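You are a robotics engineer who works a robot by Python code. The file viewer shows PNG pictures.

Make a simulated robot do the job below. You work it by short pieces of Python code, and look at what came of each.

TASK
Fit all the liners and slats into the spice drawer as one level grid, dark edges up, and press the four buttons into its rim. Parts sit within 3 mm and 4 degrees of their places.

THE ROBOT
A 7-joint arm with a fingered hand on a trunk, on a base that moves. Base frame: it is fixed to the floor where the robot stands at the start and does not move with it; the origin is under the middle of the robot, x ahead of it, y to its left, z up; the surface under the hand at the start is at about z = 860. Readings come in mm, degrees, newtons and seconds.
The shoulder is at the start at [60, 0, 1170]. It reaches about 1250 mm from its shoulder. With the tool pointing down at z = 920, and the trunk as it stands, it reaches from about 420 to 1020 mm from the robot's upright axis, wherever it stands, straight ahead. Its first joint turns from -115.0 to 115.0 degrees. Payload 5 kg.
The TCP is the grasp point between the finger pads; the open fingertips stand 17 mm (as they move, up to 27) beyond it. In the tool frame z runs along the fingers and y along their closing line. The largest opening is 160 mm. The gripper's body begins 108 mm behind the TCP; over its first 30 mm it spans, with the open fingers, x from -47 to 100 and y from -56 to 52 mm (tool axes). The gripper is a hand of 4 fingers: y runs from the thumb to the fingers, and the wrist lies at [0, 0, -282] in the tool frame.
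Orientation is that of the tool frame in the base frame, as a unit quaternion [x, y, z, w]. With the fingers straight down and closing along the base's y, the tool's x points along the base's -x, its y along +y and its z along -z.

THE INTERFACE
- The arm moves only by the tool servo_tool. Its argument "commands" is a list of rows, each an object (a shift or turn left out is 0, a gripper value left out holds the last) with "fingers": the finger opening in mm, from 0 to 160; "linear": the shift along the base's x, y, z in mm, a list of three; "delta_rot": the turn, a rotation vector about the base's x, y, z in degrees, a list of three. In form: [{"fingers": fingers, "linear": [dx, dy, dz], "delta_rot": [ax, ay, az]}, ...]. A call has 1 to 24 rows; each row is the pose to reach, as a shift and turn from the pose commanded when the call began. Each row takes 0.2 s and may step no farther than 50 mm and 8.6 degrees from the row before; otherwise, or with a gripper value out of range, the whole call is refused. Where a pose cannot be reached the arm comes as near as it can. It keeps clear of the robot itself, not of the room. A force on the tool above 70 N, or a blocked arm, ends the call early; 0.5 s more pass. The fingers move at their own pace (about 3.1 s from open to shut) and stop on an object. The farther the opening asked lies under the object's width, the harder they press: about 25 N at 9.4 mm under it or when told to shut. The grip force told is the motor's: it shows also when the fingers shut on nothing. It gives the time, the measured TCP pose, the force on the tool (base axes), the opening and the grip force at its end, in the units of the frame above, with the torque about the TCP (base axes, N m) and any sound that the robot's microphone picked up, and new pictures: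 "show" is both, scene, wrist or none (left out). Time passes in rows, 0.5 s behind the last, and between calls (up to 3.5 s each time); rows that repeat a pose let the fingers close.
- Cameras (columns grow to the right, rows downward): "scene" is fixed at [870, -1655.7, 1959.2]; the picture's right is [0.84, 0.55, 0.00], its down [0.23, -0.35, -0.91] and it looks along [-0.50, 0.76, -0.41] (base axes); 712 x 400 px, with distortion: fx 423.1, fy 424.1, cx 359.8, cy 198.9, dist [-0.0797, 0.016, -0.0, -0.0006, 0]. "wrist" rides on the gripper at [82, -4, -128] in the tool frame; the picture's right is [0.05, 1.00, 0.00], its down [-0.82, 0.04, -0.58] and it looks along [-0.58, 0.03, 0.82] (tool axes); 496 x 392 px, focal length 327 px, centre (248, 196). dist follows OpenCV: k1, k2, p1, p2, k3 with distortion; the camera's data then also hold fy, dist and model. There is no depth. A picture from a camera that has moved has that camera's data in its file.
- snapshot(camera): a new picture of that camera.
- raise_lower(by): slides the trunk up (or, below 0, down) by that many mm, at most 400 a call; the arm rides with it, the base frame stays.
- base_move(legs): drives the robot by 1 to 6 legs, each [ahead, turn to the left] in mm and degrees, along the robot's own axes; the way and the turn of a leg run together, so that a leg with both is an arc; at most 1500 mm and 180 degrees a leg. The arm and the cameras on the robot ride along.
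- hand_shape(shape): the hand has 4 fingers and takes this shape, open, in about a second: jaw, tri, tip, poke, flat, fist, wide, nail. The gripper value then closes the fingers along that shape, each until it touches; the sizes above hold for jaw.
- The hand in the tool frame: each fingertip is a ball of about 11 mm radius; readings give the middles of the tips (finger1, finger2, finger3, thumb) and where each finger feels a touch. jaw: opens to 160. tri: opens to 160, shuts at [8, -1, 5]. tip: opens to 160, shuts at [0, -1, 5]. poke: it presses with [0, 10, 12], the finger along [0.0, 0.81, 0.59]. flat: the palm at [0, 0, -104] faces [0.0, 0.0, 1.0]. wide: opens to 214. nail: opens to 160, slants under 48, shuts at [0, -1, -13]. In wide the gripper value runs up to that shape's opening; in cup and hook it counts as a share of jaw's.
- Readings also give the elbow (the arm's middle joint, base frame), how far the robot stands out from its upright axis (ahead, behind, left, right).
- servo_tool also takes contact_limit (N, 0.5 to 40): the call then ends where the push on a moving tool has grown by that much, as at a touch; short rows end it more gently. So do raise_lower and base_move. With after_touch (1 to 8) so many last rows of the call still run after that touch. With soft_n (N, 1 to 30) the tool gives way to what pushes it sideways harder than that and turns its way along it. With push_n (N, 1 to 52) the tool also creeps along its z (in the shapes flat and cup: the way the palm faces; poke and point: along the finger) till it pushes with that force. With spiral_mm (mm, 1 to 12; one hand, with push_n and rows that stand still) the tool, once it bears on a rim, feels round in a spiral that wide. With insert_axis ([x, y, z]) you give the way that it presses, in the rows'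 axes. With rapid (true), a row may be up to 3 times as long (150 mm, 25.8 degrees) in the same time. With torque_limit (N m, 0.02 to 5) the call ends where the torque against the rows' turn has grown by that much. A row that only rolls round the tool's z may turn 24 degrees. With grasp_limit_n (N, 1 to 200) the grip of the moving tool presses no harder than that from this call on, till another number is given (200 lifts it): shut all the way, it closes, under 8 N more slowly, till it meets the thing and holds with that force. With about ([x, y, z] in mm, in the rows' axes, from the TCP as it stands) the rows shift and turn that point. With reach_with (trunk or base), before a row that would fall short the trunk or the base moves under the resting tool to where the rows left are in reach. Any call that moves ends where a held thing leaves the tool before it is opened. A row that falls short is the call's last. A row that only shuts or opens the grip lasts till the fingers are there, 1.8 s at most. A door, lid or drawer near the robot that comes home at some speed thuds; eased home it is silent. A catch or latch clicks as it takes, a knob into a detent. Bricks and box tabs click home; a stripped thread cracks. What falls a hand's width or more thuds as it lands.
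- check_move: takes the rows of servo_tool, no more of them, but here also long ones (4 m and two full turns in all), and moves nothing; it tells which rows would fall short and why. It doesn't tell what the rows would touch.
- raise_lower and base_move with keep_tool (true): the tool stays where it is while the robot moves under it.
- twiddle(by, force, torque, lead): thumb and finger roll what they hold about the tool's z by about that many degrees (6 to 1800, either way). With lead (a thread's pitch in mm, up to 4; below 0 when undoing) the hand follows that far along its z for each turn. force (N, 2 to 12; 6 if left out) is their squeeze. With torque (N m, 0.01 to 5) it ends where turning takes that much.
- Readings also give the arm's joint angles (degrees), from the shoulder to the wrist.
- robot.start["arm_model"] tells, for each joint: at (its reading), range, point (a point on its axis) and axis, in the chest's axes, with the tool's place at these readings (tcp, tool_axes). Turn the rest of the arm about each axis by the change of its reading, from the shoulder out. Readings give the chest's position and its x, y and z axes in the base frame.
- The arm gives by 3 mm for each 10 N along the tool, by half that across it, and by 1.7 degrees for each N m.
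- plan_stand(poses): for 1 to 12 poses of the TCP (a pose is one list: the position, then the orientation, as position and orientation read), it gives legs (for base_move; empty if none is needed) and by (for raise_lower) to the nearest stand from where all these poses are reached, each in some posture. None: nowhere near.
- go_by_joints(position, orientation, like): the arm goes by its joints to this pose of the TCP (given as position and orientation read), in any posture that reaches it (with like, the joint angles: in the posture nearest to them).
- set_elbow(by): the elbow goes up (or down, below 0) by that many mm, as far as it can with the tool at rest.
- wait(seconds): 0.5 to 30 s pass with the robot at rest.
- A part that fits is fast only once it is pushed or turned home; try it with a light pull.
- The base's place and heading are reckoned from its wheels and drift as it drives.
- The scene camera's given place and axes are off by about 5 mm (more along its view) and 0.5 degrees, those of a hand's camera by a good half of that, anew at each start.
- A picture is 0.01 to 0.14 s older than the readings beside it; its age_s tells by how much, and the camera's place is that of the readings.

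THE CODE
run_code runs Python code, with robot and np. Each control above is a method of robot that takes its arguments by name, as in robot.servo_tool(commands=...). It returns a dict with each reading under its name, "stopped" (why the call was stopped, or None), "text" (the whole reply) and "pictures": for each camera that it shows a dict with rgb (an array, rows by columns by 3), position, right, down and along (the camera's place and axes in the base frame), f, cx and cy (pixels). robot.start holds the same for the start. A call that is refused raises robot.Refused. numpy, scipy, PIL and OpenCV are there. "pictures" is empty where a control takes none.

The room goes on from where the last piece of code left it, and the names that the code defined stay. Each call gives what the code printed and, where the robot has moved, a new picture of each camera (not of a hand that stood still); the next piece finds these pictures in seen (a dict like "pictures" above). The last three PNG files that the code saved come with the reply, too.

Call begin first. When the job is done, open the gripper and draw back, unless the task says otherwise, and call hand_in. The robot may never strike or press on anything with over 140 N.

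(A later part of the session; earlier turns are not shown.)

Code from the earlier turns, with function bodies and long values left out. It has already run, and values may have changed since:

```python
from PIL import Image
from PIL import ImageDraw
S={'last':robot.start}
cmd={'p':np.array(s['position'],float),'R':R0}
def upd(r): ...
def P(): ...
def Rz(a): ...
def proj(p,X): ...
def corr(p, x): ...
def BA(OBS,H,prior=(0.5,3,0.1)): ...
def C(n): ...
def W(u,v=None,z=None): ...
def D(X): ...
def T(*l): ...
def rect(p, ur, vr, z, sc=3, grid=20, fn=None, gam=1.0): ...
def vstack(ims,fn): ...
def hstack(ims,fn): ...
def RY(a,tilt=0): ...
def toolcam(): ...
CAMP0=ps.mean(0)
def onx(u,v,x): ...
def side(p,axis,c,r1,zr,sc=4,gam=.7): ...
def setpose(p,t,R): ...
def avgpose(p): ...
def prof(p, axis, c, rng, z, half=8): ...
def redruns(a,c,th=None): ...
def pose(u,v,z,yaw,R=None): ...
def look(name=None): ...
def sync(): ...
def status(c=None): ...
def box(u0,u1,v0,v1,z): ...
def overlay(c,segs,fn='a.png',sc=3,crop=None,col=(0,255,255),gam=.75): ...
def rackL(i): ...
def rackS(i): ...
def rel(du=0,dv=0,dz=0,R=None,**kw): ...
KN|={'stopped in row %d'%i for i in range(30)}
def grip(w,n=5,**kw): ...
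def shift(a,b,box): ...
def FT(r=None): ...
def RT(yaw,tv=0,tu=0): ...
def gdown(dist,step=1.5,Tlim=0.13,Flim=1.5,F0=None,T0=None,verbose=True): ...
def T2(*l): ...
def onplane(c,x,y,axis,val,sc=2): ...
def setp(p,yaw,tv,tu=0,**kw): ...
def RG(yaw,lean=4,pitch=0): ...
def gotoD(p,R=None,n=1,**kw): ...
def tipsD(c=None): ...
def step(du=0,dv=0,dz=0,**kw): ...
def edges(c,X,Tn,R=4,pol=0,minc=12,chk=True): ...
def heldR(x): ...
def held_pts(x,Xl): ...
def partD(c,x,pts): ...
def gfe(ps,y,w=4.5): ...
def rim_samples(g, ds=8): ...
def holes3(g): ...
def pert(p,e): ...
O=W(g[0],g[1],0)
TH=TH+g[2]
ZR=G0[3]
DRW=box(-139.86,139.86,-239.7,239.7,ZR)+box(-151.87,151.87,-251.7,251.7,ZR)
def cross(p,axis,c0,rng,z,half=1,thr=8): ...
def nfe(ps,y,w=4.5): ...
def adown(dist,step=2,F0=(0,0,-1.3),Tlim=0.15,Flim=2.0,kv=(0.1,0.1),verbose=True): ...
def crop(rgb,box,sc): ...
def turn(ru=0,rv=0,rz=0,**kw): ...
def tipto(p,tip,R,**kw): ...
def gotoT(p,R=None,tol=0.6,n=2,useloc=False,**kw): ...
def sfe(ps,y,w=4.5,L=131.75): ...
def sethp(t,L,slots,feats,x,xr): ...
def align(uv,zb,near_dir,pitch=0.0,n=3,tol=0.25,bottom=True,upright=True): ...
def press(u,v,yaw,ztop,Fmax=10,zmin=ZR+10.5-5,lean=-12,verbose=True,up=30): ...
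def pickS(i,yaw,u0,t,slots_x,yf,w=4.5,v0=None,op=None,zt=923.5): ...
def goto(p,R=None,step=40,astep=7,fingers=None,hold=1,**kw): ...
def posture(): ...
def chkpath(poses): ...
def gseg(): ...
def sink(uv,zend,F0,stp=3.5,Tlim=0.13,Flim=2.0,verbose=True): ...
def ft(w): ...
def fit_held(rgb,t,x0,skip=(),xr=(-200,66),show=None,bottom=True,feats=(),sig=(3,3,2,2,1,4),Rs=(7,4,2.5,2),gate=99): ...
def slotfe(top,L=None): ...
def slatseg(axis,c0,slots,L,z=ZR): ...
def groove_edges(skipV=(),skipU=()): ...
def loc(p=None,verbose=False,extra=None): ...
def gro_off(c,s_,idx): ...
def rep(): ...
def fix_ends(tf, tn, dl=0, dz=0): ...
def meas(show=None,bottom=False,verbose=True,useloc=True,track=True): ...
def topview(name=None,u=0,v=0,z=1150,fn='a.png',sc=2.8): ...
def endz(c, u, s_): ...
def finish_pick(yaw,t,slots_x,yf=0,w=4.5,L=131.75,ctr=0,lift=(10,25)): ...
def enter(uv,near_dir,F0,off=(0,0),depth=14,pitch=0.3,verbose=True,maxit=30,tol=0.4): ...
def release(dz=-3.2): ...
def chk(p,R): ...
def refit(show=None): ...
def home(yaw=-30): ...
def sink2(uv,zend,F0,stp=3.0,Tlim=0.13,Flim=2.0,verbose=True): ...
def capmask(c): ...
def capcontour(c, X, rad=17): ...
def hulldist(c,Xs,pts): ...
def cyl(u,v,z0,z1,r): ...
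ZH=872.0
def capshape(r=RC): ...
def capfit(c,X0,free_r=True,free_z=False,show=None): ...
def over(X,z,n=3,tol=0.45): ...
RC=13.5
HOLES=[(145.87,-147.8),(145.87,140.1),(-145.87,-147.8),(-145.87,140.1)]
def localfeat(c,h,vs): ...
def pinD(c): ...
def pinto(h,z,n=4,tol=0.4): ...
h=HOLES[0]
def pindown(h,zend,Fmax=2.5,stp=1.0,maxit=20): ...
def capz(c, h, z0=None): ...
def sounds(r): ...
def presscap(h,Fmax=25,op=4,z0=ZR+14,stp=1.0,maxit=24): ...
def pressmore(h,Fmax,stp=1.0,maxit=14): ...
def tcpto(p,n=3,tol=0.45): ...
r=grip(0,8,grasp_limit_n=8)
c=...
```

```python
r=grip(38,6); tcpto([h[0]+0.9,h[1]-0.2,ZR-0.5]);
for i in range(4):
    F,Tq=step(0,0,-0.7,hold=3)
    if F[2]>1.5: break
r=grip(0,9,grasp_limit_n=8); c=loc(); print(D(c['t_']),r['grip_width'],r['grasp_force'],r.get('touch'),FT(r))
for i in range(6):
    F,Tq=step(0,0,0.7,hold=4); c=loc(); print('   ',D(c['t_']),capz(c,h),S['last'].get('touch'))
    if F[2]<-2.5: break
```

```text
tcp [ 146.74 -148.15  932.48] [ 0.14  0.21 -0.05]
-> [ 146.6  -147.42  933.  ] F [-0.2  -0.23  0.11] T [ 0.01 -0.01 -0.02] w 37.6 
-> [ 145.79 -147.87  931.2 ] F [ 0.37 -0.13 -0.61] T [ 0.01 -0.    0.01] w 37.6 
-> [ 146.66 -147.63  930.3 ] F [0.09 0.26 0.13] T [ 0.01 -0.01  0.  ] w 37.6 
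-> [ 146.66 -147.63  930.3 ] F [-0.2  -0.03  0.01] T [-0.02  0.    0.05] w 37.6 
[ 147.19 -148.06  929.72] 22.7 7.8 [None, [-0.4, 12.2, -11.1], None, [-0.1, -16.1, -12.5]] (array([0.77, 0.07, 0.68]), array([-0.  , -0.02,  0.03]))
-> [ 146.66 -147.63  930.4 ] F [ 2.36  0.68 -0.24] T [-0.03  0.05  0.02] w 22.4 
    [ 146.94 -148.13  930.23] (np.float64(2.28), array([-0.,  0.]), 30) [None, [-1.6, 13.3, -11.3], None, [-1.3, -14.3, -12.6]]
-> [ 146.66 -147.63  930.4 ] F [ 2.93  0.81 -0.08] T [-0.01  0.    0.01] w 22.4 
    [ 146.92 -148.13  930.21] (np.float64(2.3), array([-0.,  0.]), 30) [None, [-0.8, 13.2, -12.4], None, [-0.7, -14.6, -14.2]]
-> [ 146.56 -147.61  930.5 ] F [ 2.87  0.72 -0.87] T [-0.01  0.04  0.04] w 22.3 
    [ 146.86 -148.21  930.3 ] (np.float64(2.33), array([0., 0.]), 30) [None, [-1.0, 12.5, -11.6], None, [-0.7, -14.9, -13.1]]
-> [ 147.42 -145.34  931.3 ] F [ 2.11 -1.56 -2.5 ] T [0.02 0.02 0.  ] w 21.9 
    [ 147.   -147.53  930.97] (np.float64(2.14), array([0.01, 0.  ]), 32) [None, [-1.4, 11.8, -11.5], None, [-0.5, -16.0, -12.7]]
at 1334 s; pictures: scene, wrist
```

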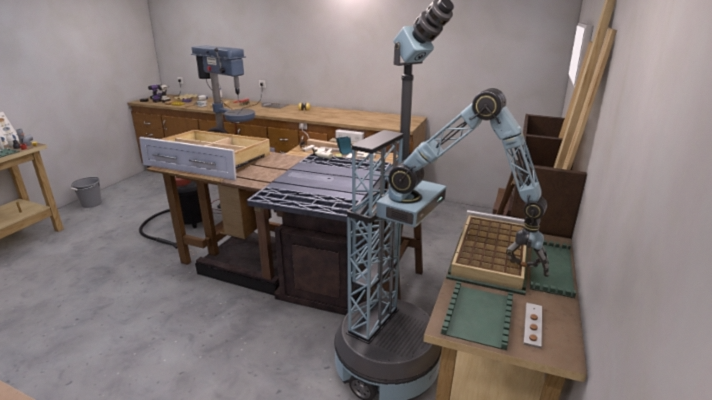

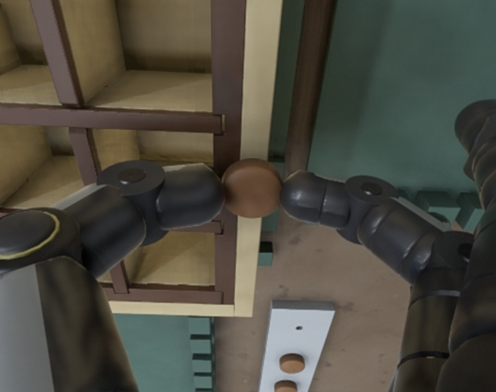

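```python
for i in range(3):
    F=FT()[0]
    F,Tq=step(float(np.clip(0.2*F[0],-.6,.6)),float(np.clip(0.2*F[1],-.6,.6)),0.6,hold=4); c=loc(); print('   ',D(c['t_']),capz(c,h),S['last'].get('touch'))
    if F[2]<-4: break
r=grip(38,6); step(0,0,15,step=7); c=loc(); print(capz(c,h))
```

```text
-> [ 146.77 -147.04  933.6 ] F [ 0.91  0.49 -1.08] T [-0.03  0.02 -0.01] w 20.9 
    [ 147.39 -147.31  933.56] (np.float64(2.23), array([0., 0.]), 37) [None, [-1.1, 11.8, -9.8], None, [-0.3, -15.9, -10.1]]
-> [ 147.22 -147.34  933.3 ] F [0.07 2.35 0.15] T [-0.04  0.06  0.02] w 20.9 
    [ 147.75 -147.56  933.25] (np.float64(2.18), array([0., 0.]), 34) [None, [-0.8, 12.1, -10.1], None, [-1.1, -16.5, -9.7]]
-> [ 147.22 -147.34  933.3 ] F [ 0.18  2.52 -0.39] T [ 0.    0.07 -0.02] w 20.9 
    [ 147.76 -147.56  933.29] (np.float64(2.21), array([0., 0.]), 32) [None, [-1.2, 11.5, -10.0], None, [0.0, -15.4, -9.5]]
-> [ 146.52 -148.32  948.9 ] F [-0.02 -0.12  0.29] T [-0.    0.05 -0.01] w 37.8 
(np.float64(2.28), array([-0.,  0.]), 31)
at 1341 s; pictures: scene, wrist
```

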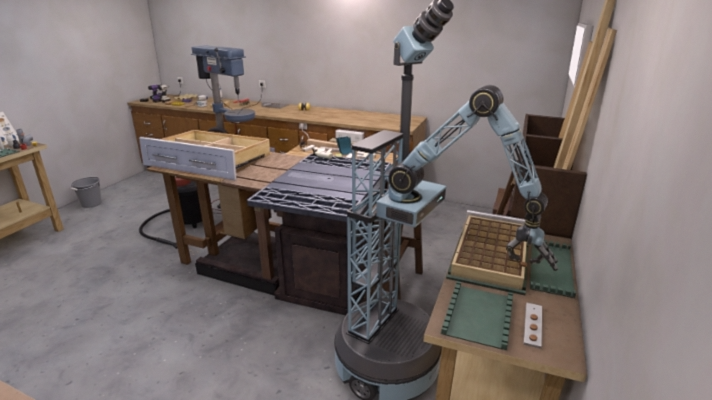

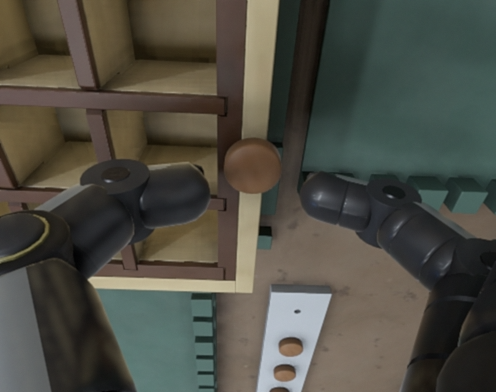

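```python
goto(W(120,-200,1050),RG(-90,0),fingers=100); goto(W(90,-220,1060),RG(0,0),fingers=150); posture()
def campose(camD,yaw,tilt):
    R=RY(yaw,tilt); return D(W(camD)-R.apply(CAMP0)),R
for yaw,tilt,cam in [(90,-75,(165,-310,942)),(70,-75,(95,-305,942)),(55,-75,(40,-305,942)),(55,-70,(40,-310,945))]:
    p,R=campose(cam,yaw,tilt); print(yaw,tilt,p,chk(p,R)[:260])
```

```text
[21.7, 22.8, 18.9, 120.9, -11.2, 37.9, -96.4] [279.0, -68.2, 1681.9] [340.0, -120.0] chest 1235.2
90 -75 [ 160.5  -165.32  988.74] would fall short: row 1 (row 1: the arm would meet the robot's body; short by 3.0 mm and 3.0 degrees; another posture of the arm reaches the last pose; with reach_with the robot looks for a place from which the rows are in reach)
fingertips at the last pose, a
70 -75 [ 140.25 -167.51  988.74] every row is in reach
fingertips at the last pose, as now bent (base frame): [[510.0, 7.0, 963.0], [553.0, 29.0, 987.0], [513.0, 22.0, 1021.0], [724.0, 1.0, 987.0]]
55 -75 [ 119.3  -183.9   988.74] every row is in reach
fingertips at the last pose, as now bent (base frame): [[496.0, 20.0, 963.0], [543.0, 30.0, 987.0], [503.0, 33.0, 1021.0], [702.0, -42.0, 987.0]]
55 -70 [ 121.32 -186.02  978.95] every row is in reach
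fingertips at the last pose, as now bent (base frame): [[497.0, 16.0, 956.0], [545.0, 28.0, 977.0], [507.0, 34.0, 1012.0], [704.0, -43.0, 977.0]]
at 1346 s; pictures: scene, wrist
```

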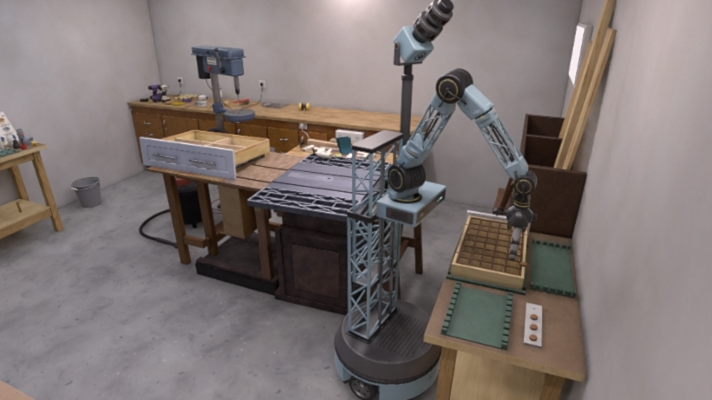

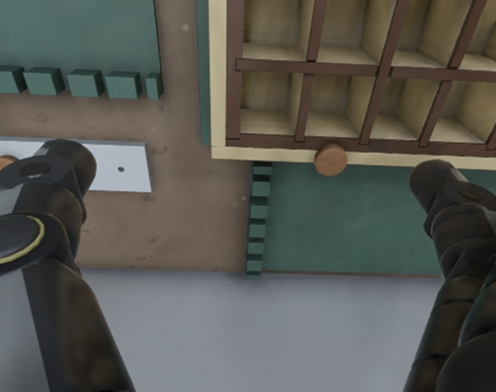

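```python
p,R=campose((90,-320,944),70,-75)
goto(W(p[0],p[1],1090),RY(35,-35),astep=5); posture(); goto(W(p[0],p[1],1090),R,astep=4); posture()
r=goto(W(p[0],p[1],1030),step=15); r=goto(W(p),step=5,hold=3,contact_limit=3); print(r['stopped']); posture(); c=look('low1'); print(D(c['position']))
def zoom(c,X,fn='a.png',w=70,hh=40,sc=10,segs=None,flip=True):
    uv=proj(c,W(X)); x0,y0=int(uv[0])-w,int(uv[1])-hh
    im=Image.fromarray((255*(c['rgb']/255.)**.7).astype(np.uint8)).crop((x0,y0,x0+2*w,y0+2*hh)).resize((2*w*sc,2*hh*sc),Image.BICUBIC); d=ImageDraw.Draw(im)
    for Xs in (segs or []):
        for m in (proj(c,Xs)-[x0,y0]+.5)*sc: d.ellipse([m[0]-1,m[1]-1,m[0]+1,m[1]+1],fill=(0,255,255))
    if flip: im=im.rotate(180)
    im.save(fn)
zoom(c,[h[0],h[1],ZR+4])
```

```text
[66.7, 34.1, 62.4, 130.0, 1.2, 13.4, -151.3] [212.9, -258.4, 1638.0] [360.0, -90.0] chest 1234.8
[81.1, 97.9, 87.3, 112.6, -27.6, 51.7, -167.3] [178.1, -483.3, 1164.3] [360.0, -10.0] chest 1232.7
None
[81.8, 109.6, 84.5, 109.5, -39.6, 55.1, -167.0] [168.6, -454.9, 1063.4] [360.0, 0.0] chest 1235.7
[  92.55 -318.89  943.29]
at 1355 s; pictures: scene, wrist, a.png
```

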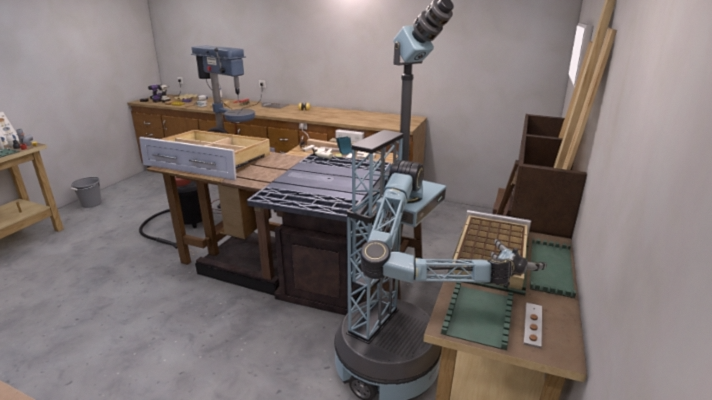

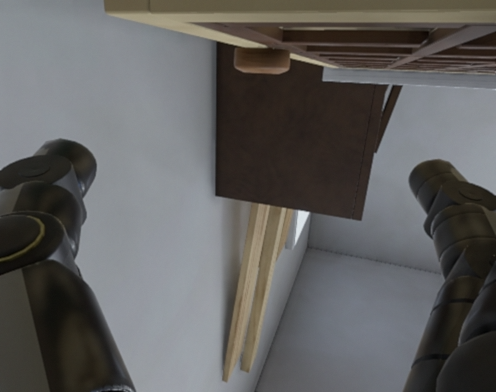

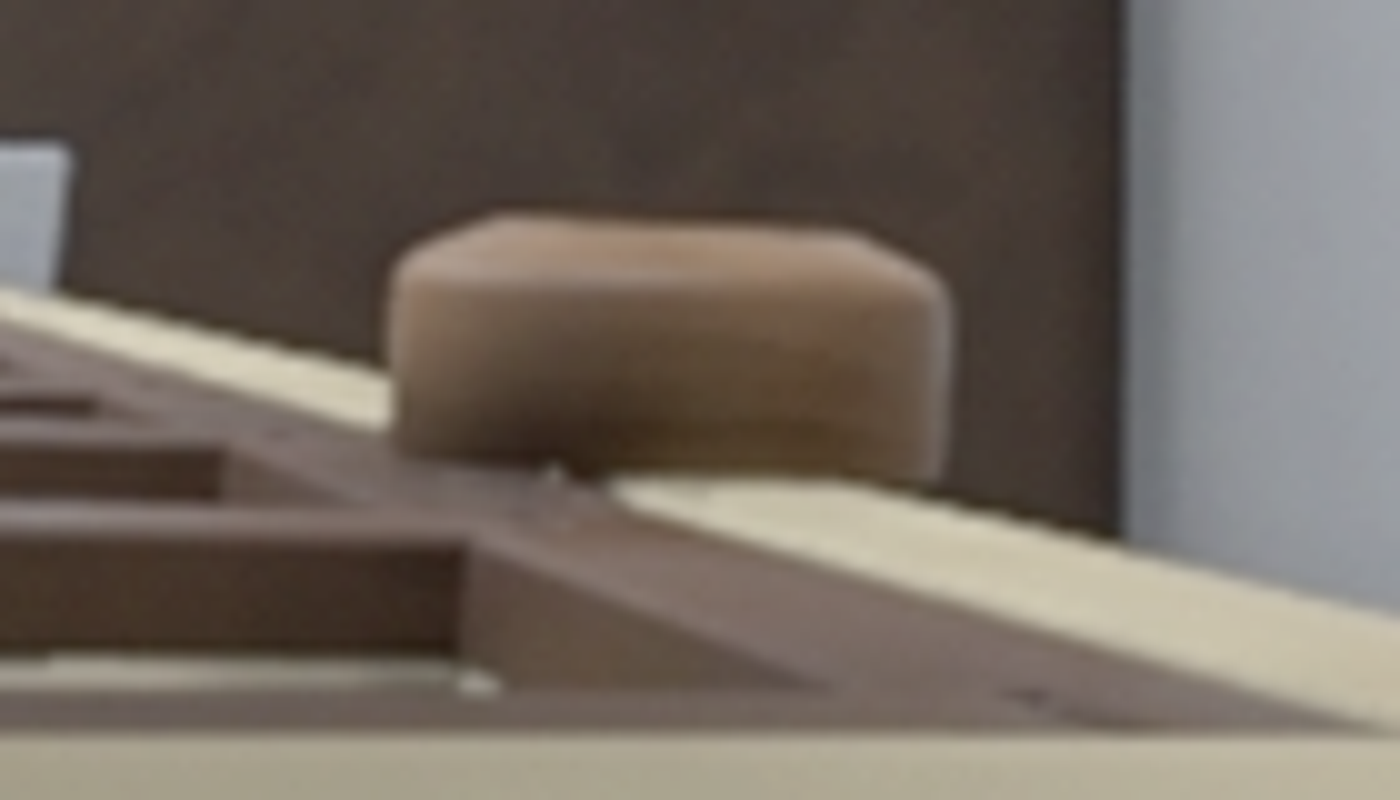

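```python
EXTRA=[]
c=loc(verbose=True); print(D(c['position']))
def ring(h,z,r=RC,n=120):
    a=np.linspace(0,2*np.pi,n,endpoint=False); return Rz(TH).apply(np.stack([h[0]+r*np.cos(a),h[1]+r*np.sin(a),np.full(n,z)],1))+O
def line(a,b,n=200): return Rz(TH).apply(np.linspace(np.array(a,float),np.array(b,float),n))+O
def rimsegs(h): 
    s=np.sign(h[0]); return [line([s*uu,h[1]-100,ZR],[s*uu,h[1]+200,ZR],120) for uu in(139.86,151.86)]+[line([60,-251.7,ZR],[151.86,-251.7,ZR],60)]
zoom(c,[h[0],h[1],ZR+4],segs=rimsegs(h)+[ring(h,ZR)])
r=rel(0,0,-7,step=2,hold=3,contact_limit=3); print(r['stopped']); c=look('low2'); print(D(c['position']))
zoom(c,[h[0],h[1],ZR+4],fn='b.png')
```

```text
loc [ 0.24 -0.11 -0.18] [ 0.03  0.01 -0.01] 171 0
[  92.77 -318.97  943.03]
None
[  92.66 -321.16  937.04]
at 1357 s; pictures: scene, wrist, a.png, b.png
```

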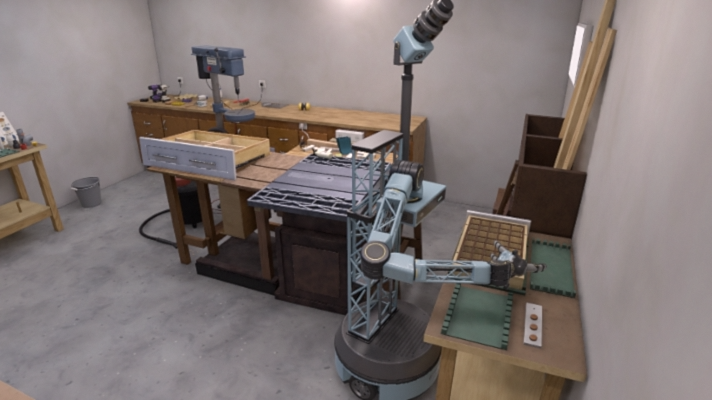

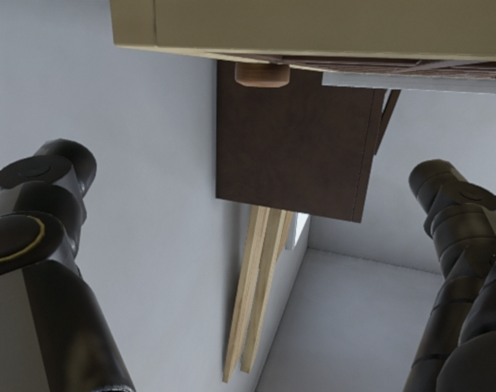

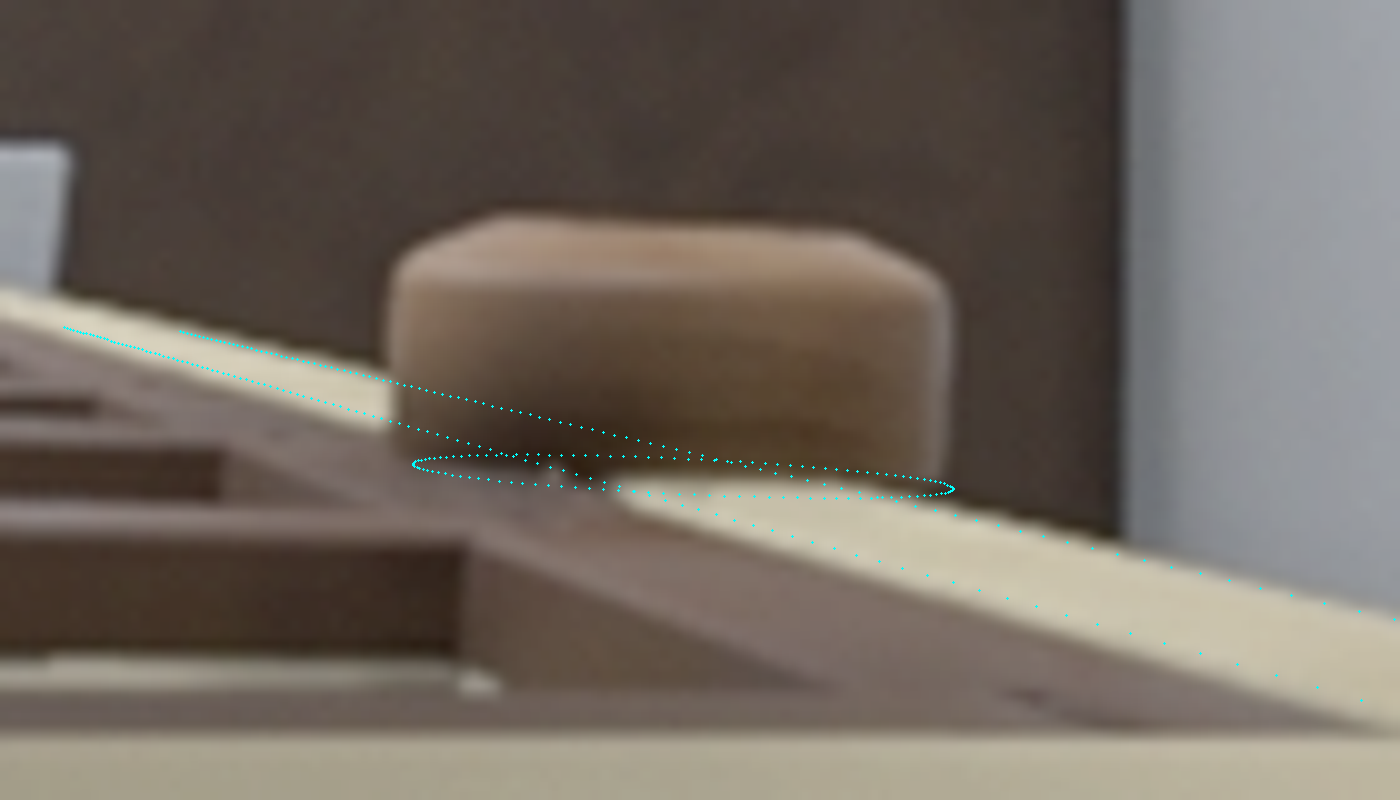

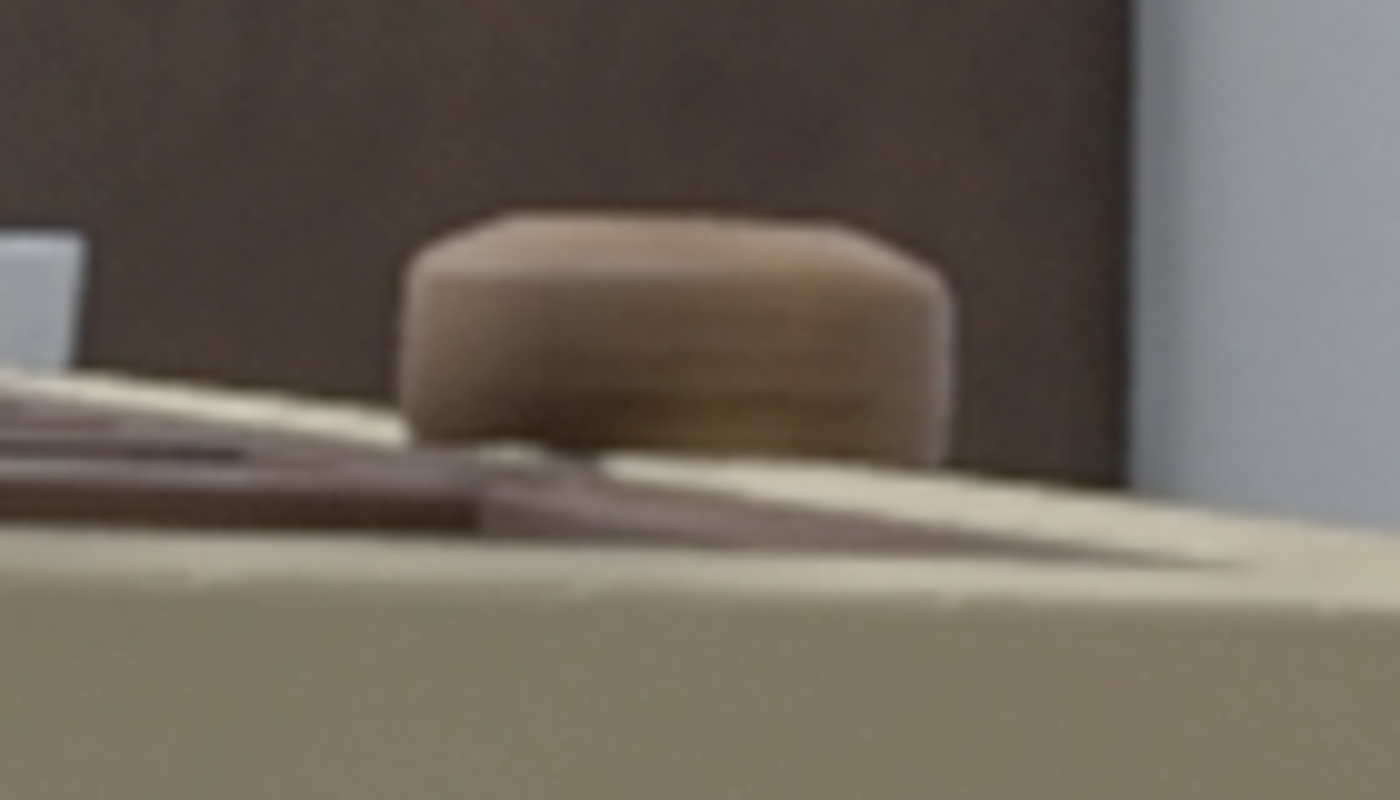

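```python
_upd0=upd
def upd(r):
    ex={k:r[k] for k in r if k not in KN and k not in('mean force','touch')}
    if ex: print('   !!',ex)
    return _upd0(r)
p=D(cmd['p']); goto(W(p[0],p[1],1030),step=8); goto(W(p[0],p[1],1090),step=15); goto(W(p[0],p[1],1090),RY(35,-35),astep=4); goto(W(100,-200,1090),RY(0,0),astep=5); posture()
goto(W(150,-300,1040),RG(-60,0),fingers=37); R=RG(-90,0); r=goto(W(206.3,-419,915),R,fingers=37,hold=3); posture()
while abs(S['last']['grip_width']-37)>2: r=grip(37,4)
def pickB(v):
    f=over([205.5,v,ZH],890,n=1); f=over([f[0],f[1],ZH],876,n=3)
    for i in range(4):
        r=upd(robot.servo_tool(commands=[{'fingers':37}]*7,push_n=3))
        if r['contact_force'][2]>1.8: break
    c=status(); print(capfit(c,[f[0],f[1],ZH],free_z=True))
    r=upd(robot.servo_tool(commands=[{'fingers':15}]*8,push_n=3,grasp_limit_n=5)); c=status(); print(r['fingertips']); print(capfit(c,[f[0],f[1],ZH],free_z=True))
    cmd['p']=P()
    for dz in (4,6,8):
        step(0,0,dz,step=4); c=look(); t=D(c['t_']); g=capfit(c,[t[0]-0.7,t[1]+0.3,t[2]+3],free_z=True,show='a.png'); print('   ',g[0][[0,1,3]]-t,g[1:],S['last']['grasp_force'],S['last'].get('touch'))
    print(S['last']['fingertips'])
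pickB(-419.5)
```

```text
[52.7, 34.2, 62.4, 119.5, -40.0, 50.5, -68.2] [270.7, -212.4, 1636.3] [330.0, -130.0] chest 1235.8
[37.0, 52.3, 27.7, 93.0, -32.9, 42.6, -5.0] [404.1, -236.1, 1508.6] [240.0, -190.0] chest 1234.3
 cap [ 205.29 -419.27   13.4   872.  ] 69 72 tcp [ 204.83 -419.56  914.17] e [  1.06   0.29 -24.17]
 cap [ 205.5  -419.39   13.51  872.  ] 68 72 tcp [ 207.52 -418.13  890.27] e [-1.41 -1.26 -0.27]
 cap [ 205.53 -419.38   13.51  872.  ] 68 72 tcp [ 207.52 -418.13  890.27] e [ -1.39  -1.25 -14.27]
 cap [ 205.19 -419.14   13.53  872.  ] 68 72 tcp [ 205.6 -419.6  875.4] e [0.2  0.46 0.6 ]
 cap [ 204.88 -419.48   13.6   872.  ] 67 72 tcp [ 205.4  -419.37  877.17] e [ 0.07 -0.11 -1.17]
D [ 206.02 -419.22  870.07] cmdD [ 206.11 -419.65  877.16] yaw,rx,ry [-90.17  -0.23  -0.37] F [-0.47  0.2   3.4 ] T [-0.05  0.07 -0.02] w 36.7 g 0.1 stop None {'mean force': [-0.86, -0.16, 3.12], 'touch': [None, [3.4, 21.9, -0.8], None, [0.1, -30.7, -1.1]]}
(array([ 205.38, -419.53,   13.63,  872.15]), 66, 72)
D [ 206.16 -419.98  869.07] cmdD [ 206.11 -419.65  877.16] yaw,rx,ry [-90.16  -0.16  -0.55] F [0.69 0.37 3.4 ] T [ 0.01 -0.09 -0.03] w 24.9 g 5.4 stop None {'mean force': [-0.26, 0.09, 2.78], 'touch': [[29.9, 102.9, 10.5], [0.3, 14.1, -11.7], [-30.2, 103.0, 9.8], [0.8, -18.2, -9.8]]}
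[[30.0, 103.1, -0.9], [0.0, 21.8, -11.5], [-29.7, 103.4, -0.1], [0.0, -25.6, -15.0]]
(array([ 205.97, -419.63,   13.5 ,  872.78]), 57, 69)
-> [ 207.38 -420.06  871.2 ] F [0.28 0.13 0.27] T [ 0.01 -0.02  0.02] w 24.6 
    [-0.24  0.57  3.72] (56, 67) 4.9 [None, [0.2, 14.3, -12.6], None, [-0.2, -14.0, -12.8]]
-> [ 206.83 -419.74  877.  ] F [-0.09  0.09 -0.61] T [-0.    0.04  0.  ] w 24.6 
    [-0.16  0.89  4.06] (53, 67) 5.3 [None, [0.5, 13.6, -12.6], None, [0.3, -13.3, -13.3]]
-> [ 207.1 -419.9  885.4] F [-0.22  0.01 -0.3 ] T [ 0.02 -0.01 -0.02] w 24.6 
    [-0.15  0.86  4.03] (57, 69) 4.8 [None, [0.2, 13.9, -11.6], None, [-0.3, -14.2, -12.8]]
[[29.5, 100.3, 2.2], [0.0, 21.8, -11.5], [-29.8, 101.2, 2.0], [0.0, -25.6, -15.0]]
at 1380 s; pictures: scene, wrist, a.png
```

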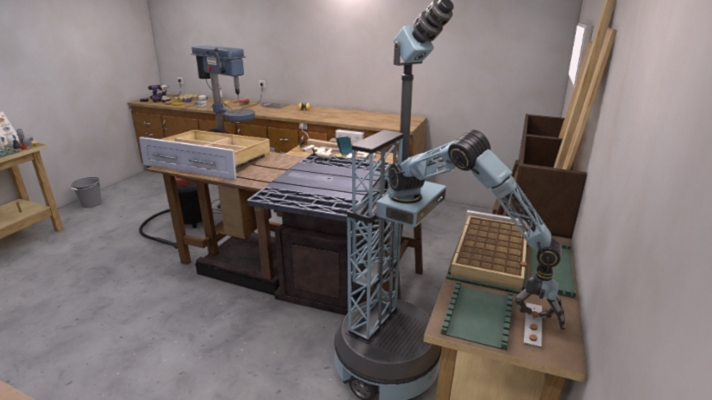

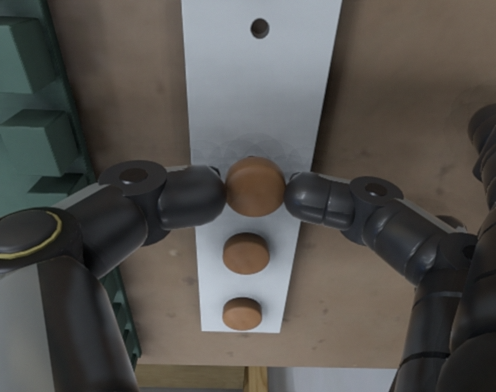

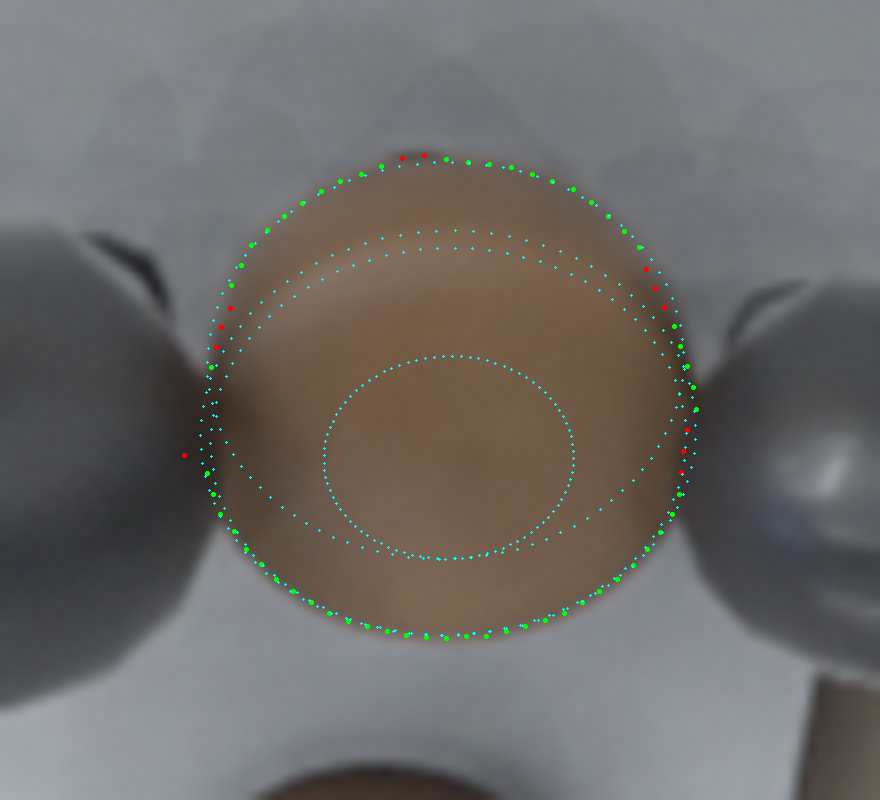

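```python
rel(0,0,14,step=7); r=grip(15,4,grasp_limit_n=8); rel(0,0,90,step=15)
h=HOLES[1]; EXTRA=[]
r=goto(W(146.3,-100,990),step=30); r=goto(W(146.3,h[1],975),step=25,hold=3); posture(); c=loc(verbose=True); t=D(c['t_']); g=capfit(c,[t[0]-0.7,t[1]+0.3,t[2]+3],free_z=True); print(g[0][[0,1,3]]-t,g[1:],S['last'].get('touch'))
EXTRA=localfeat(c,h,[167.3]); PIN=np.array([0.3,-0.5,7.5])
pinto(h,ZR+12,n=1); pinto(h,ZR+3.5,n=3); c=loc(verbose=True); t=D(c['t_']); g=capfit(c,[t[0]-0.7,t[1]+0.3,t[2]+3],free_z=True); print(g[0][[0,1,3]]-t,g[1:])
```

```text
[-8.3, 38.4, 28.9, 112.2, -30.3, 36.7, 45.6] [394.1, 69.8, 1601.8] [200.0, -250.0] chest 1235.1
loc [ 0.07  0.02 -0.03] [ 0.   -0.   -0.02] 110 1
[0.07 0.81 3.56] (30, 50) [None, [0.1, 13.8, -11.5], None, [0.5, -14.3, -12.1]]
hole seen at [145.28 140.09 932.39] (13.062569618225098, 14.370378494262695)
  edge 167.3 -1 164.36 0.08 9
  edge 167.3 1 173.11 0.05 12
 pin [145.5  141.35 965.99] e [  0.37  -1.25 -21.61] F [-0.1   0.14 -0.35]
 pin [145.31 140.65 945.44] e [ 0.56 -0.55 -1.05] F [ 0.19 -0.04 -0.26]
 pin [145.31 140.65 945.43] e [ 0.56 -0.55 -9.55] F [ 0.19 -0.04 -0.26]
 pin [145.96 140.17 935.48] e [-0.09 -0.07  0.41] F [ 0.24 -0.21 -0.46]
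loc [ 0.67 -0.15  0.01] [ 0.   -0.    0.01] 121 0
[-0.05  1.19  4.11] (32, 50)
at 1391 s; pictures: scene, wrist
```

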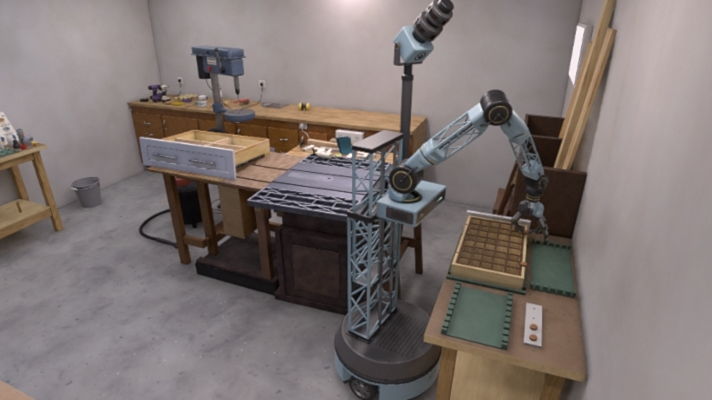

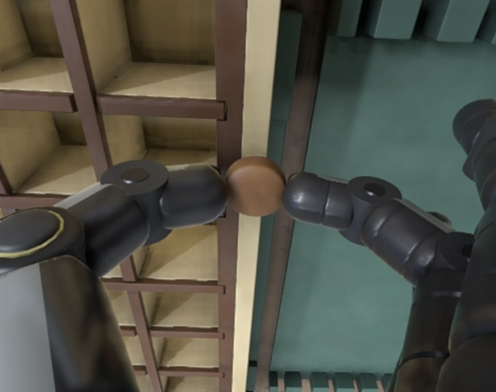

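```python
PIN=np.array([0.4,-0.15,7.5]); he=(145.55,140.1)
p,F=pindown(he,ZR-9.0,Fmax=1.5); c=loc(); t=D(c['t_']); print(capfit(c,[t[0]-0.2,t[1]+0.3,t[2]+3],free_z=True,show='a.png'),t,capz(c,he),S['last'].get('touch'))
```

```text
pin [146.31 140.27 935.48] e [-0.76 -0.17] F [0. 0. 0.] w 23.0
 pin [145.47 139.82 933.89] e [0.08 0.28] F [0.12 0.1  0.2 ] w 23.0
 pin [145.6  139.99 933.03] e [-0.05  0.11] F [ 0.51  0.06 -0.42] w 22.4
 pin [145.58 140.2  931.62] e [-0.03 -0.1 ] F [-0.19  0.16  0.16] w 22.4
 pin [145.65 140.31 931.51] e [-0.1  -0.21] F [-0.85  0.11  0.31] w 22.4
 pin [145.13 139.36 929.06] e [0.42 0.74] F [0.04 0.59 0.17] w 22.4
 pin [145.2  139.61 928.98] e [0.35 0.49] F [ 0.06  0.69 -0.07] w 22.4
 pin [145.95 140.21 928.1 ] e [-0.4  -0.11] F [-0.99  0.31  0.28] w 22.3
 pin [145.92 140.13 926.57] e [-0.37 -0.03] F [-0.98 -0.32  0.22] w 22.3
 pin [145.81 140.49 925.44] e [-0.26 -0.39] F [-0.76 -0.05  0.54] w 22.3
 pin [145.95 139.97 924.32] e [-0.4   0.13] F [-0.9  -0.01  0.98] w 22.3
 pin [145.89 140.27 924.  ] e [-0.34 -0.17] F [-0.93  0.72  1.72] w 22.4
(array([145.89, 140.98,  13.57, 935.26]), 34, 46) [146.02 139.86 931.5 ] (np.float64(1.6), array([0., 0.]), 24) [None, [0.2, 14.4, -12.1], None, [0.3, -14.1, -12.2]]
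at 1401 s; pictures: scene, wrist, a.png
```

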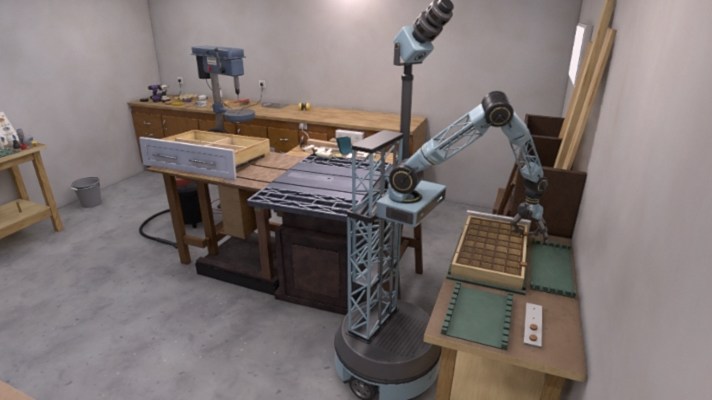

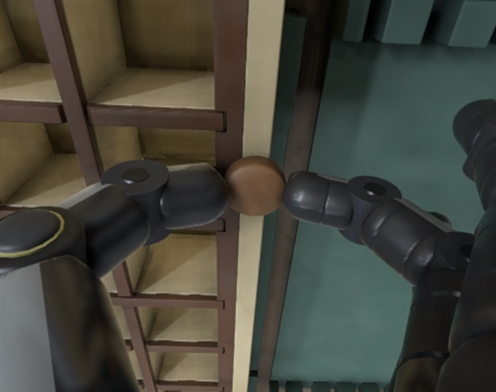

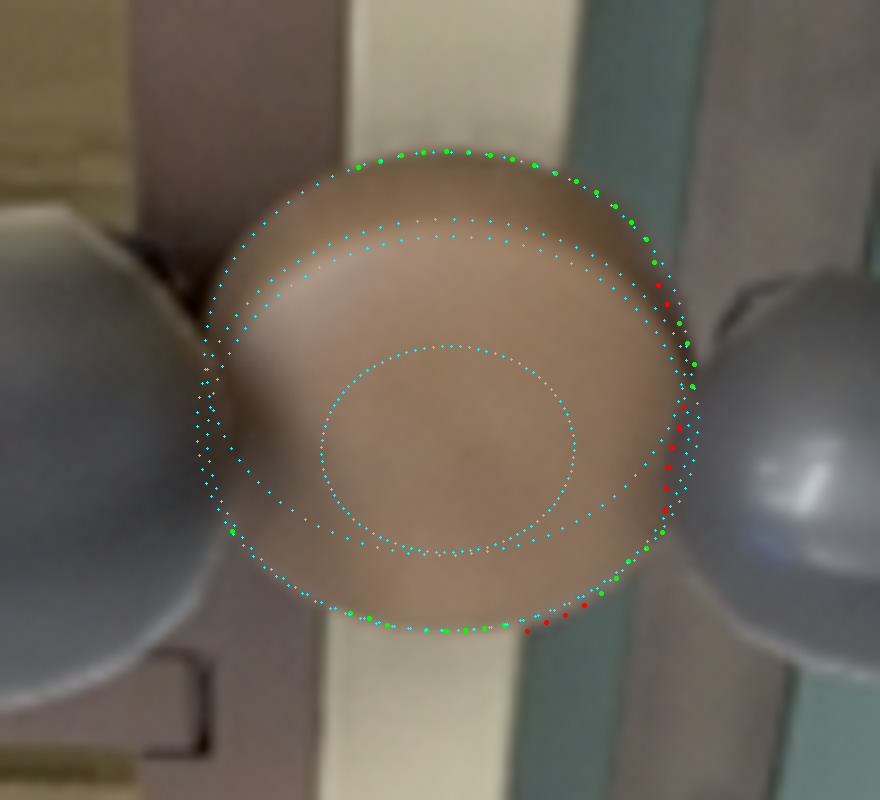

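```python
def rep():
    c=loc(); t=D(c['t_']); g=capfit(c,[he[0],he[1],t[2]+3],free_z=True); print('     tcp',t,'cap',g[0][[0,1,3]],'capz',capz(c,he)[0])
for i in range(4):
    step(-0.1,0,1.0,hold=4); rep()
for i in range(7):
    F,Tq=step(0,0,-1.0,hold=4); rep()
    if F[2]>4: break
```

```text
-> [147.17 140.42 932.7 ] F [-0.69  0.31 -0.22] T [0.01 0.05 0.02] w 22.4 
     tcp [145.99 140.14 932.51] cap [145.76 141.24 936.02] capz 1.89
-> [147.03 139.74 932.9 ] F [-0.32  0.26 -0.16] T [-0.02  0.01 -0.02] w 22.4 
     tcp [146.04 139.94 932.51] cap [145.92 141.07 935.98] capz 1.98
-> [144.46 139.64 934.2 ] F [-0.    0.14 -0.01] T [-0.   -0.01 -0.01] w 22.3 
     tcp [145.35 139.65 934.08] cap [145.35 140.8  937.31] capz 3.93
-> [146.03 139.83 936.6 ] F [ 0.21 -0.09  0.08] T [-0.05 -0.    0.  ] w 22.3 
     tcp [145.45 140.01 936.22] cap [145.37 141.22 939.71] capz 5.85
-> [146.52 140.25 933.8 ] F [-0.15  0.19  0.08] T [ 0.01 -0.02  0.01] w 22.3 
     tcp [145.74 139.78 934.09] cap [145.74 140.99 937.42] capz 3.76
-> [143.42 139.54 932.9 ] F [0.83 0.34 0.05] T [ 0.03 -0.01 -0.02] w 22.3 
     tcp [145.05 139.62 933.8 ] cap [145.25 140.82 937.01] capz 3.56
-> [144.93 140.46 932.4 ] F [-0.29 -0.23 -0.01] T [ 0.02 -0.01  0.02] w 22.3 
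     tcp [145.21 140.   932.45] cap [145.2  141.12 935.75] capz 1.91
-> [146.13 140.83 931.4 ] F [0.22 0.16 1.66] T [-0.01  0.02 -0.01] w 22.1 
     tcp [145.36 140.   931.51] cap [145.35 141.02 935.14] capz 1.58
   !! {'heard': 'snap'}
-> [146.54 140.85 931.2 ] F [-0.32  2.08  2.61] T [-0.02  0.01  0.02] w 22.5 
     tcp [145.74 140.01 931.26] cap [145.71 141.25 935.07] capz 0.61
-> [145.62 139.81 931.7 ] F [-1.08  1.66  4.82] T [ 0.03  0.05 -0.01] w 22.8 
     tcp [145.77 139.88 930.62] cap [145.71 140.99 934.65] capz 1.14
at 1412 s; pictures: scene, wrist
```

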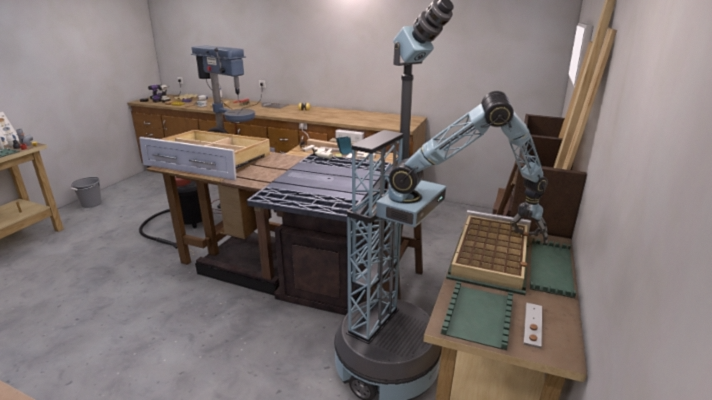

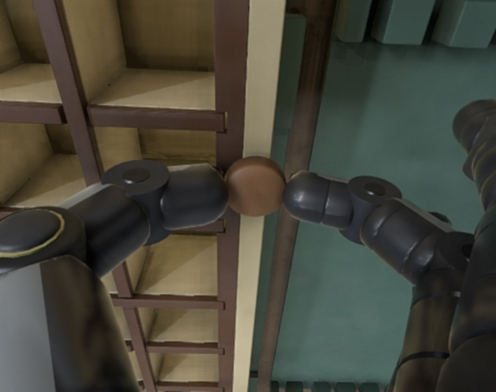

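```python
def pulltest(n=7):
    for i in range(n):
        F=FT()[0]; sh=np.where(np.abs(F[:2])>0.8,np.clip(0.2*F[:2],-.5,.5),0)
        F,Tq=step(sh[0],sh[1],0.8 if F[2]>0.5 else 0.6,hold=4); rep()
        if F[2]<-1.5: return True
    return False
print(pulltest())
r=grip(38,6); step(0,0,18,step=7); c=loc(); print(capz(c,he),capfit(c,[he[0],he[1],ZR+2],free_z=True))
log=presscap(he,Fmax=12,z0=ZR+12,stp=1.3); step(0,0,20,step=6); r=grip(38,6); c=loc(); print(capz(c,he),capfit(c,[he[0],he[1],ZR+2],free_z=True))
```

```text
-> [145.33 139.87 931.8 ] F [1.3  1.46 3.14] T [ 0.03 -0.01 -0.01] w 22.8 
     tcp [145.47 139.95 930.75] cap [145.67 141.02 934.67] capz 1.21
-> [145.29 139.68 932.1 ] F [1.23 2.46 1.1 ] T [0.01 0.04 0.02] w 22.9 
     tcp [145.41 139.77 931.02] cap [145.78 141.22 934.96] capz 1.2
-> [145.44 139.95 932.1 ] F [-0.37  0.87  0.58] T [-0.04  0.05  0.03] w 22.9 
     tcp [145.54 139.98 931.03] cap [145.74 141.14 934.82] capz 1.05
-> [145.07 140.64 932.  ] F [-0.53 -0.04 -1.54] T [-0.03  0.04  0.01] w 22.8 
     tcp [145.62 140.23 931.63] cap [145.72 141.37 935.21] capz 0.55
True
-> [145.44 138.93 950.  ] F [-0.45 -0.17  0.08] T [-0.02 -0.02  0.01] w 38.2 
(np.float64(1.07), array([0.62, 0.  ]), 25) (array([145.85, 141.15,  13.6 , 934.93]), 34, 42)
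 t [145.46 139.55 942.96] F [-0.09  0.06  0.11] tipz [-11.9 -13.7] tipy [ 12.6 -15.6] {}
 t [146.87 139.2  942.08] F [-0.14 -0.05  0.42] tipz [-11.9 -13.7] tipy [ 12.6 -15.6] {}
 t [146.67 139.8  941.67] F [ 0.09 -0.99  2.51] tipz [-11.9 -14.7] tipy [ 12.6 -13.7] {}
 t [146.15 139.86 941.59] F [ 0.9  -0.21  5.43] tipz [-11.9 -14.7] tipy [ 12.6 -13.7] {}
 t [146.3  139.82 941.58] F [-1.6   0.45  8.53] tipz [-11.9 -14.7] tipy [ 12.6 -13.7] {}
 t [146.18 139.85 941.59] F [ 1.26 -0.24 10.51] tipz [-11.9 -14.7] tipy [ 12.6 -13.7] {}
 t [146.43 139.88 941.58] F [-0.63 -1.61 13.03] tipz [-11.9 -13.7] tipy [ 12.6 -14.6] {}
-> [145.99 140.66 957.  ] F [ 0.05  0.24 -0.1 ] T [ 0.    0.01 -0.03] w 4.4 
(np.float64(0.85), array([0.67, 0.  ]), 29) (array([145.94, 141.19,  13.6 , 934.87]), 35, 44)
at 1435 s; pictures: scene, wrist
```

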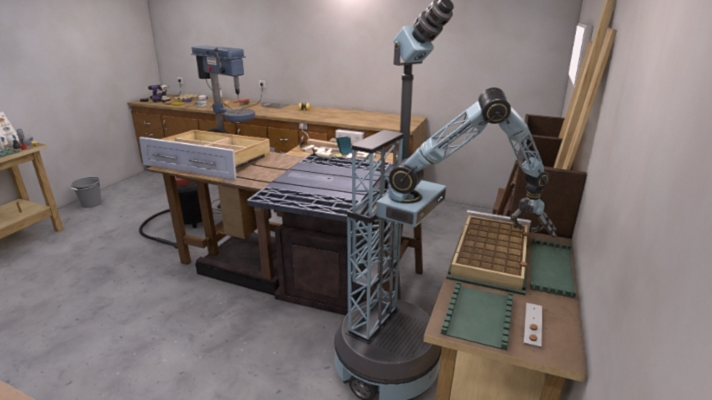

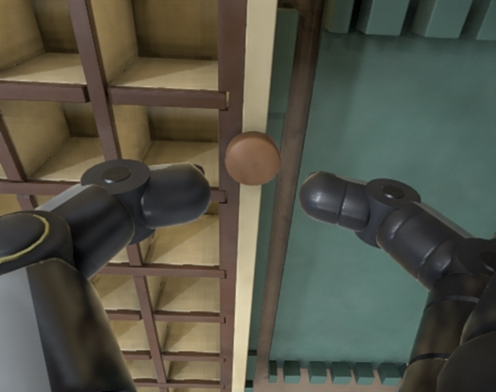

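```python
EXTRA=[]
goto(W(146,100,1010)); goto(W(100,0,1010),RG(-45,0)); posture()
r=upd(robot.raise_lower(by=285)); sync(); posture()
goto(W(150,-100,1020),RG(0,0),step=30); posture()
for hh in HOLES[2:]:
    for yaw in (45,90):
        print(hh,yaw,chk([hh[0],hh[1],928],RG(yaw,0))[:220].split('fingertips')[0])
```

```text
[17.4, 32.9, 43.2, 123.7, -38.0, 36.8, -3.6] [350.2, -59.2, 1637.5] [270.0, -190.0] chest 1235.9
[17.8, 33.1, 43.6, 123.6, -38.5, 37.1, -3.1] [355.0, -61.3, 1919.6] None chest 1518.8
[15.9, 63.5, 28.2, 110.7, -71.5, 26.1, -33.8] [509.8, -111.1, 1707.9] [330.0, -140.0] chest 1518.4
(-145.87, -147.8) 45 every row is in reach

(-145.87, -147.8) 90 every row is in reach

(-145.87, 140.1) 45 every row is in reach

(-145.87, 140.1) 90 every row is in reach
at 1445 s; pictures: scene, wrist
```

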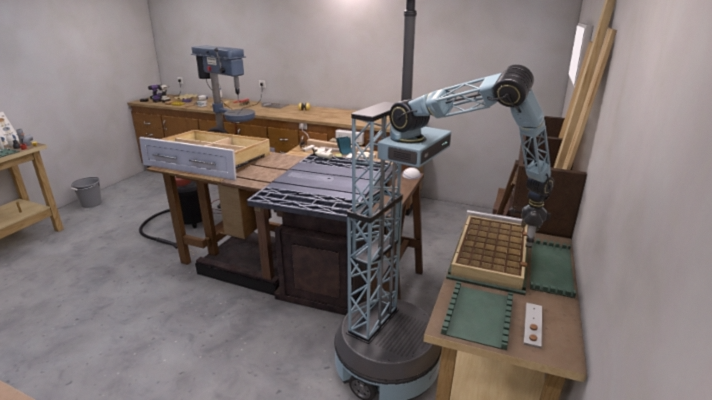

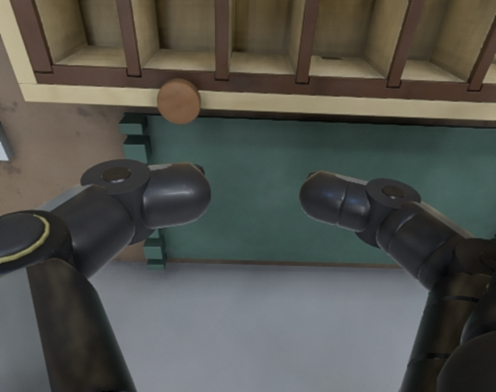

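```python
goto(W(0,-140,1010),RG(45,0),step=25); posture()
h=HOLES[2]; r=goto(W(h[0],h[1],975),RG(90,0),step=20,hold=3); posture(); c=loc(verbose=True); status(c); F3=localfeat(c,h,[-175.8,-120.4]); overlay(c,DRW,fn='a.png',sc=2)
h=HOLES[3]; goto(W(h[0],0,990),step=20); r=goto(W(h[0],h[1],975),RG(90,0),step=20,hold=3); posture(); c=loc(verbose=True); status(c); F4=localfeat(c,h,[111.7,167.3]); overlay(c,DRW,fn='b.png',sc=2)
```

```text
[19.1, 60.5, 21.0, 129.2, -113.1, 19.4, -40.1] [493.9, -130.4, 1734.1] [240.0, -190.0] chest 1517.7
[27.0, 69.4, 17.1, 142.1, -150.9, 33.8, -56.8] [495.5, -204.4, 1657.9] [210.0, -130.0] chest 1522.3
loc [ 1.87  0.   -0.06] [ 0.   -0.01 -0.  ] 127 0
D [-146.23 -148.35  973.86] cmdD [-145.87 -147.8   975.  ] yaw,rx,ry [90.    0.37  0.09] F [ 0.1   0.49 -0.7 ] T [ 0.   -0.03 -0.02] w 36.8 g 0.1 stop None {'mean force': [0.03, -0.13, -0.09]}
hole seen at [-145.66 -146.28  932.39] (10.818277359008789, 14.134232521057129)
  edge -175.8 -1 -182.79 0.05 12
[-3.1, 79.0, 38.4, 136.4, -125.0, 47.8, -43.2] [554.9, 52.5, 1585.0] [140.0, -190.0] chest 1522.6
loc [ 0.67 -0.88 -0.15] [ 0.   -0.01  0.  ] 69 1
D [-144.76  141.04  976.53] cmdD [-145.87  140.1   975.  ] yaw,rx,ry [89.87  0.19  0.14] F [-0.98 -0.82  0.8 ] T [0.   0.02 0.  ] w 36.8 g 0.0 stop None {'mean force': [0.03, 0.35, -0.03]}
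hole seen at [-146.11  140.51  932.39] (12.84205150604248, 14.470261573791504)
  edge 111.7 -1 106.06 0.04 12
  edge 167.3 -1 160.36 0.66 9
at 1454 s; pictures: scene, wrist, a.png, b.png
```

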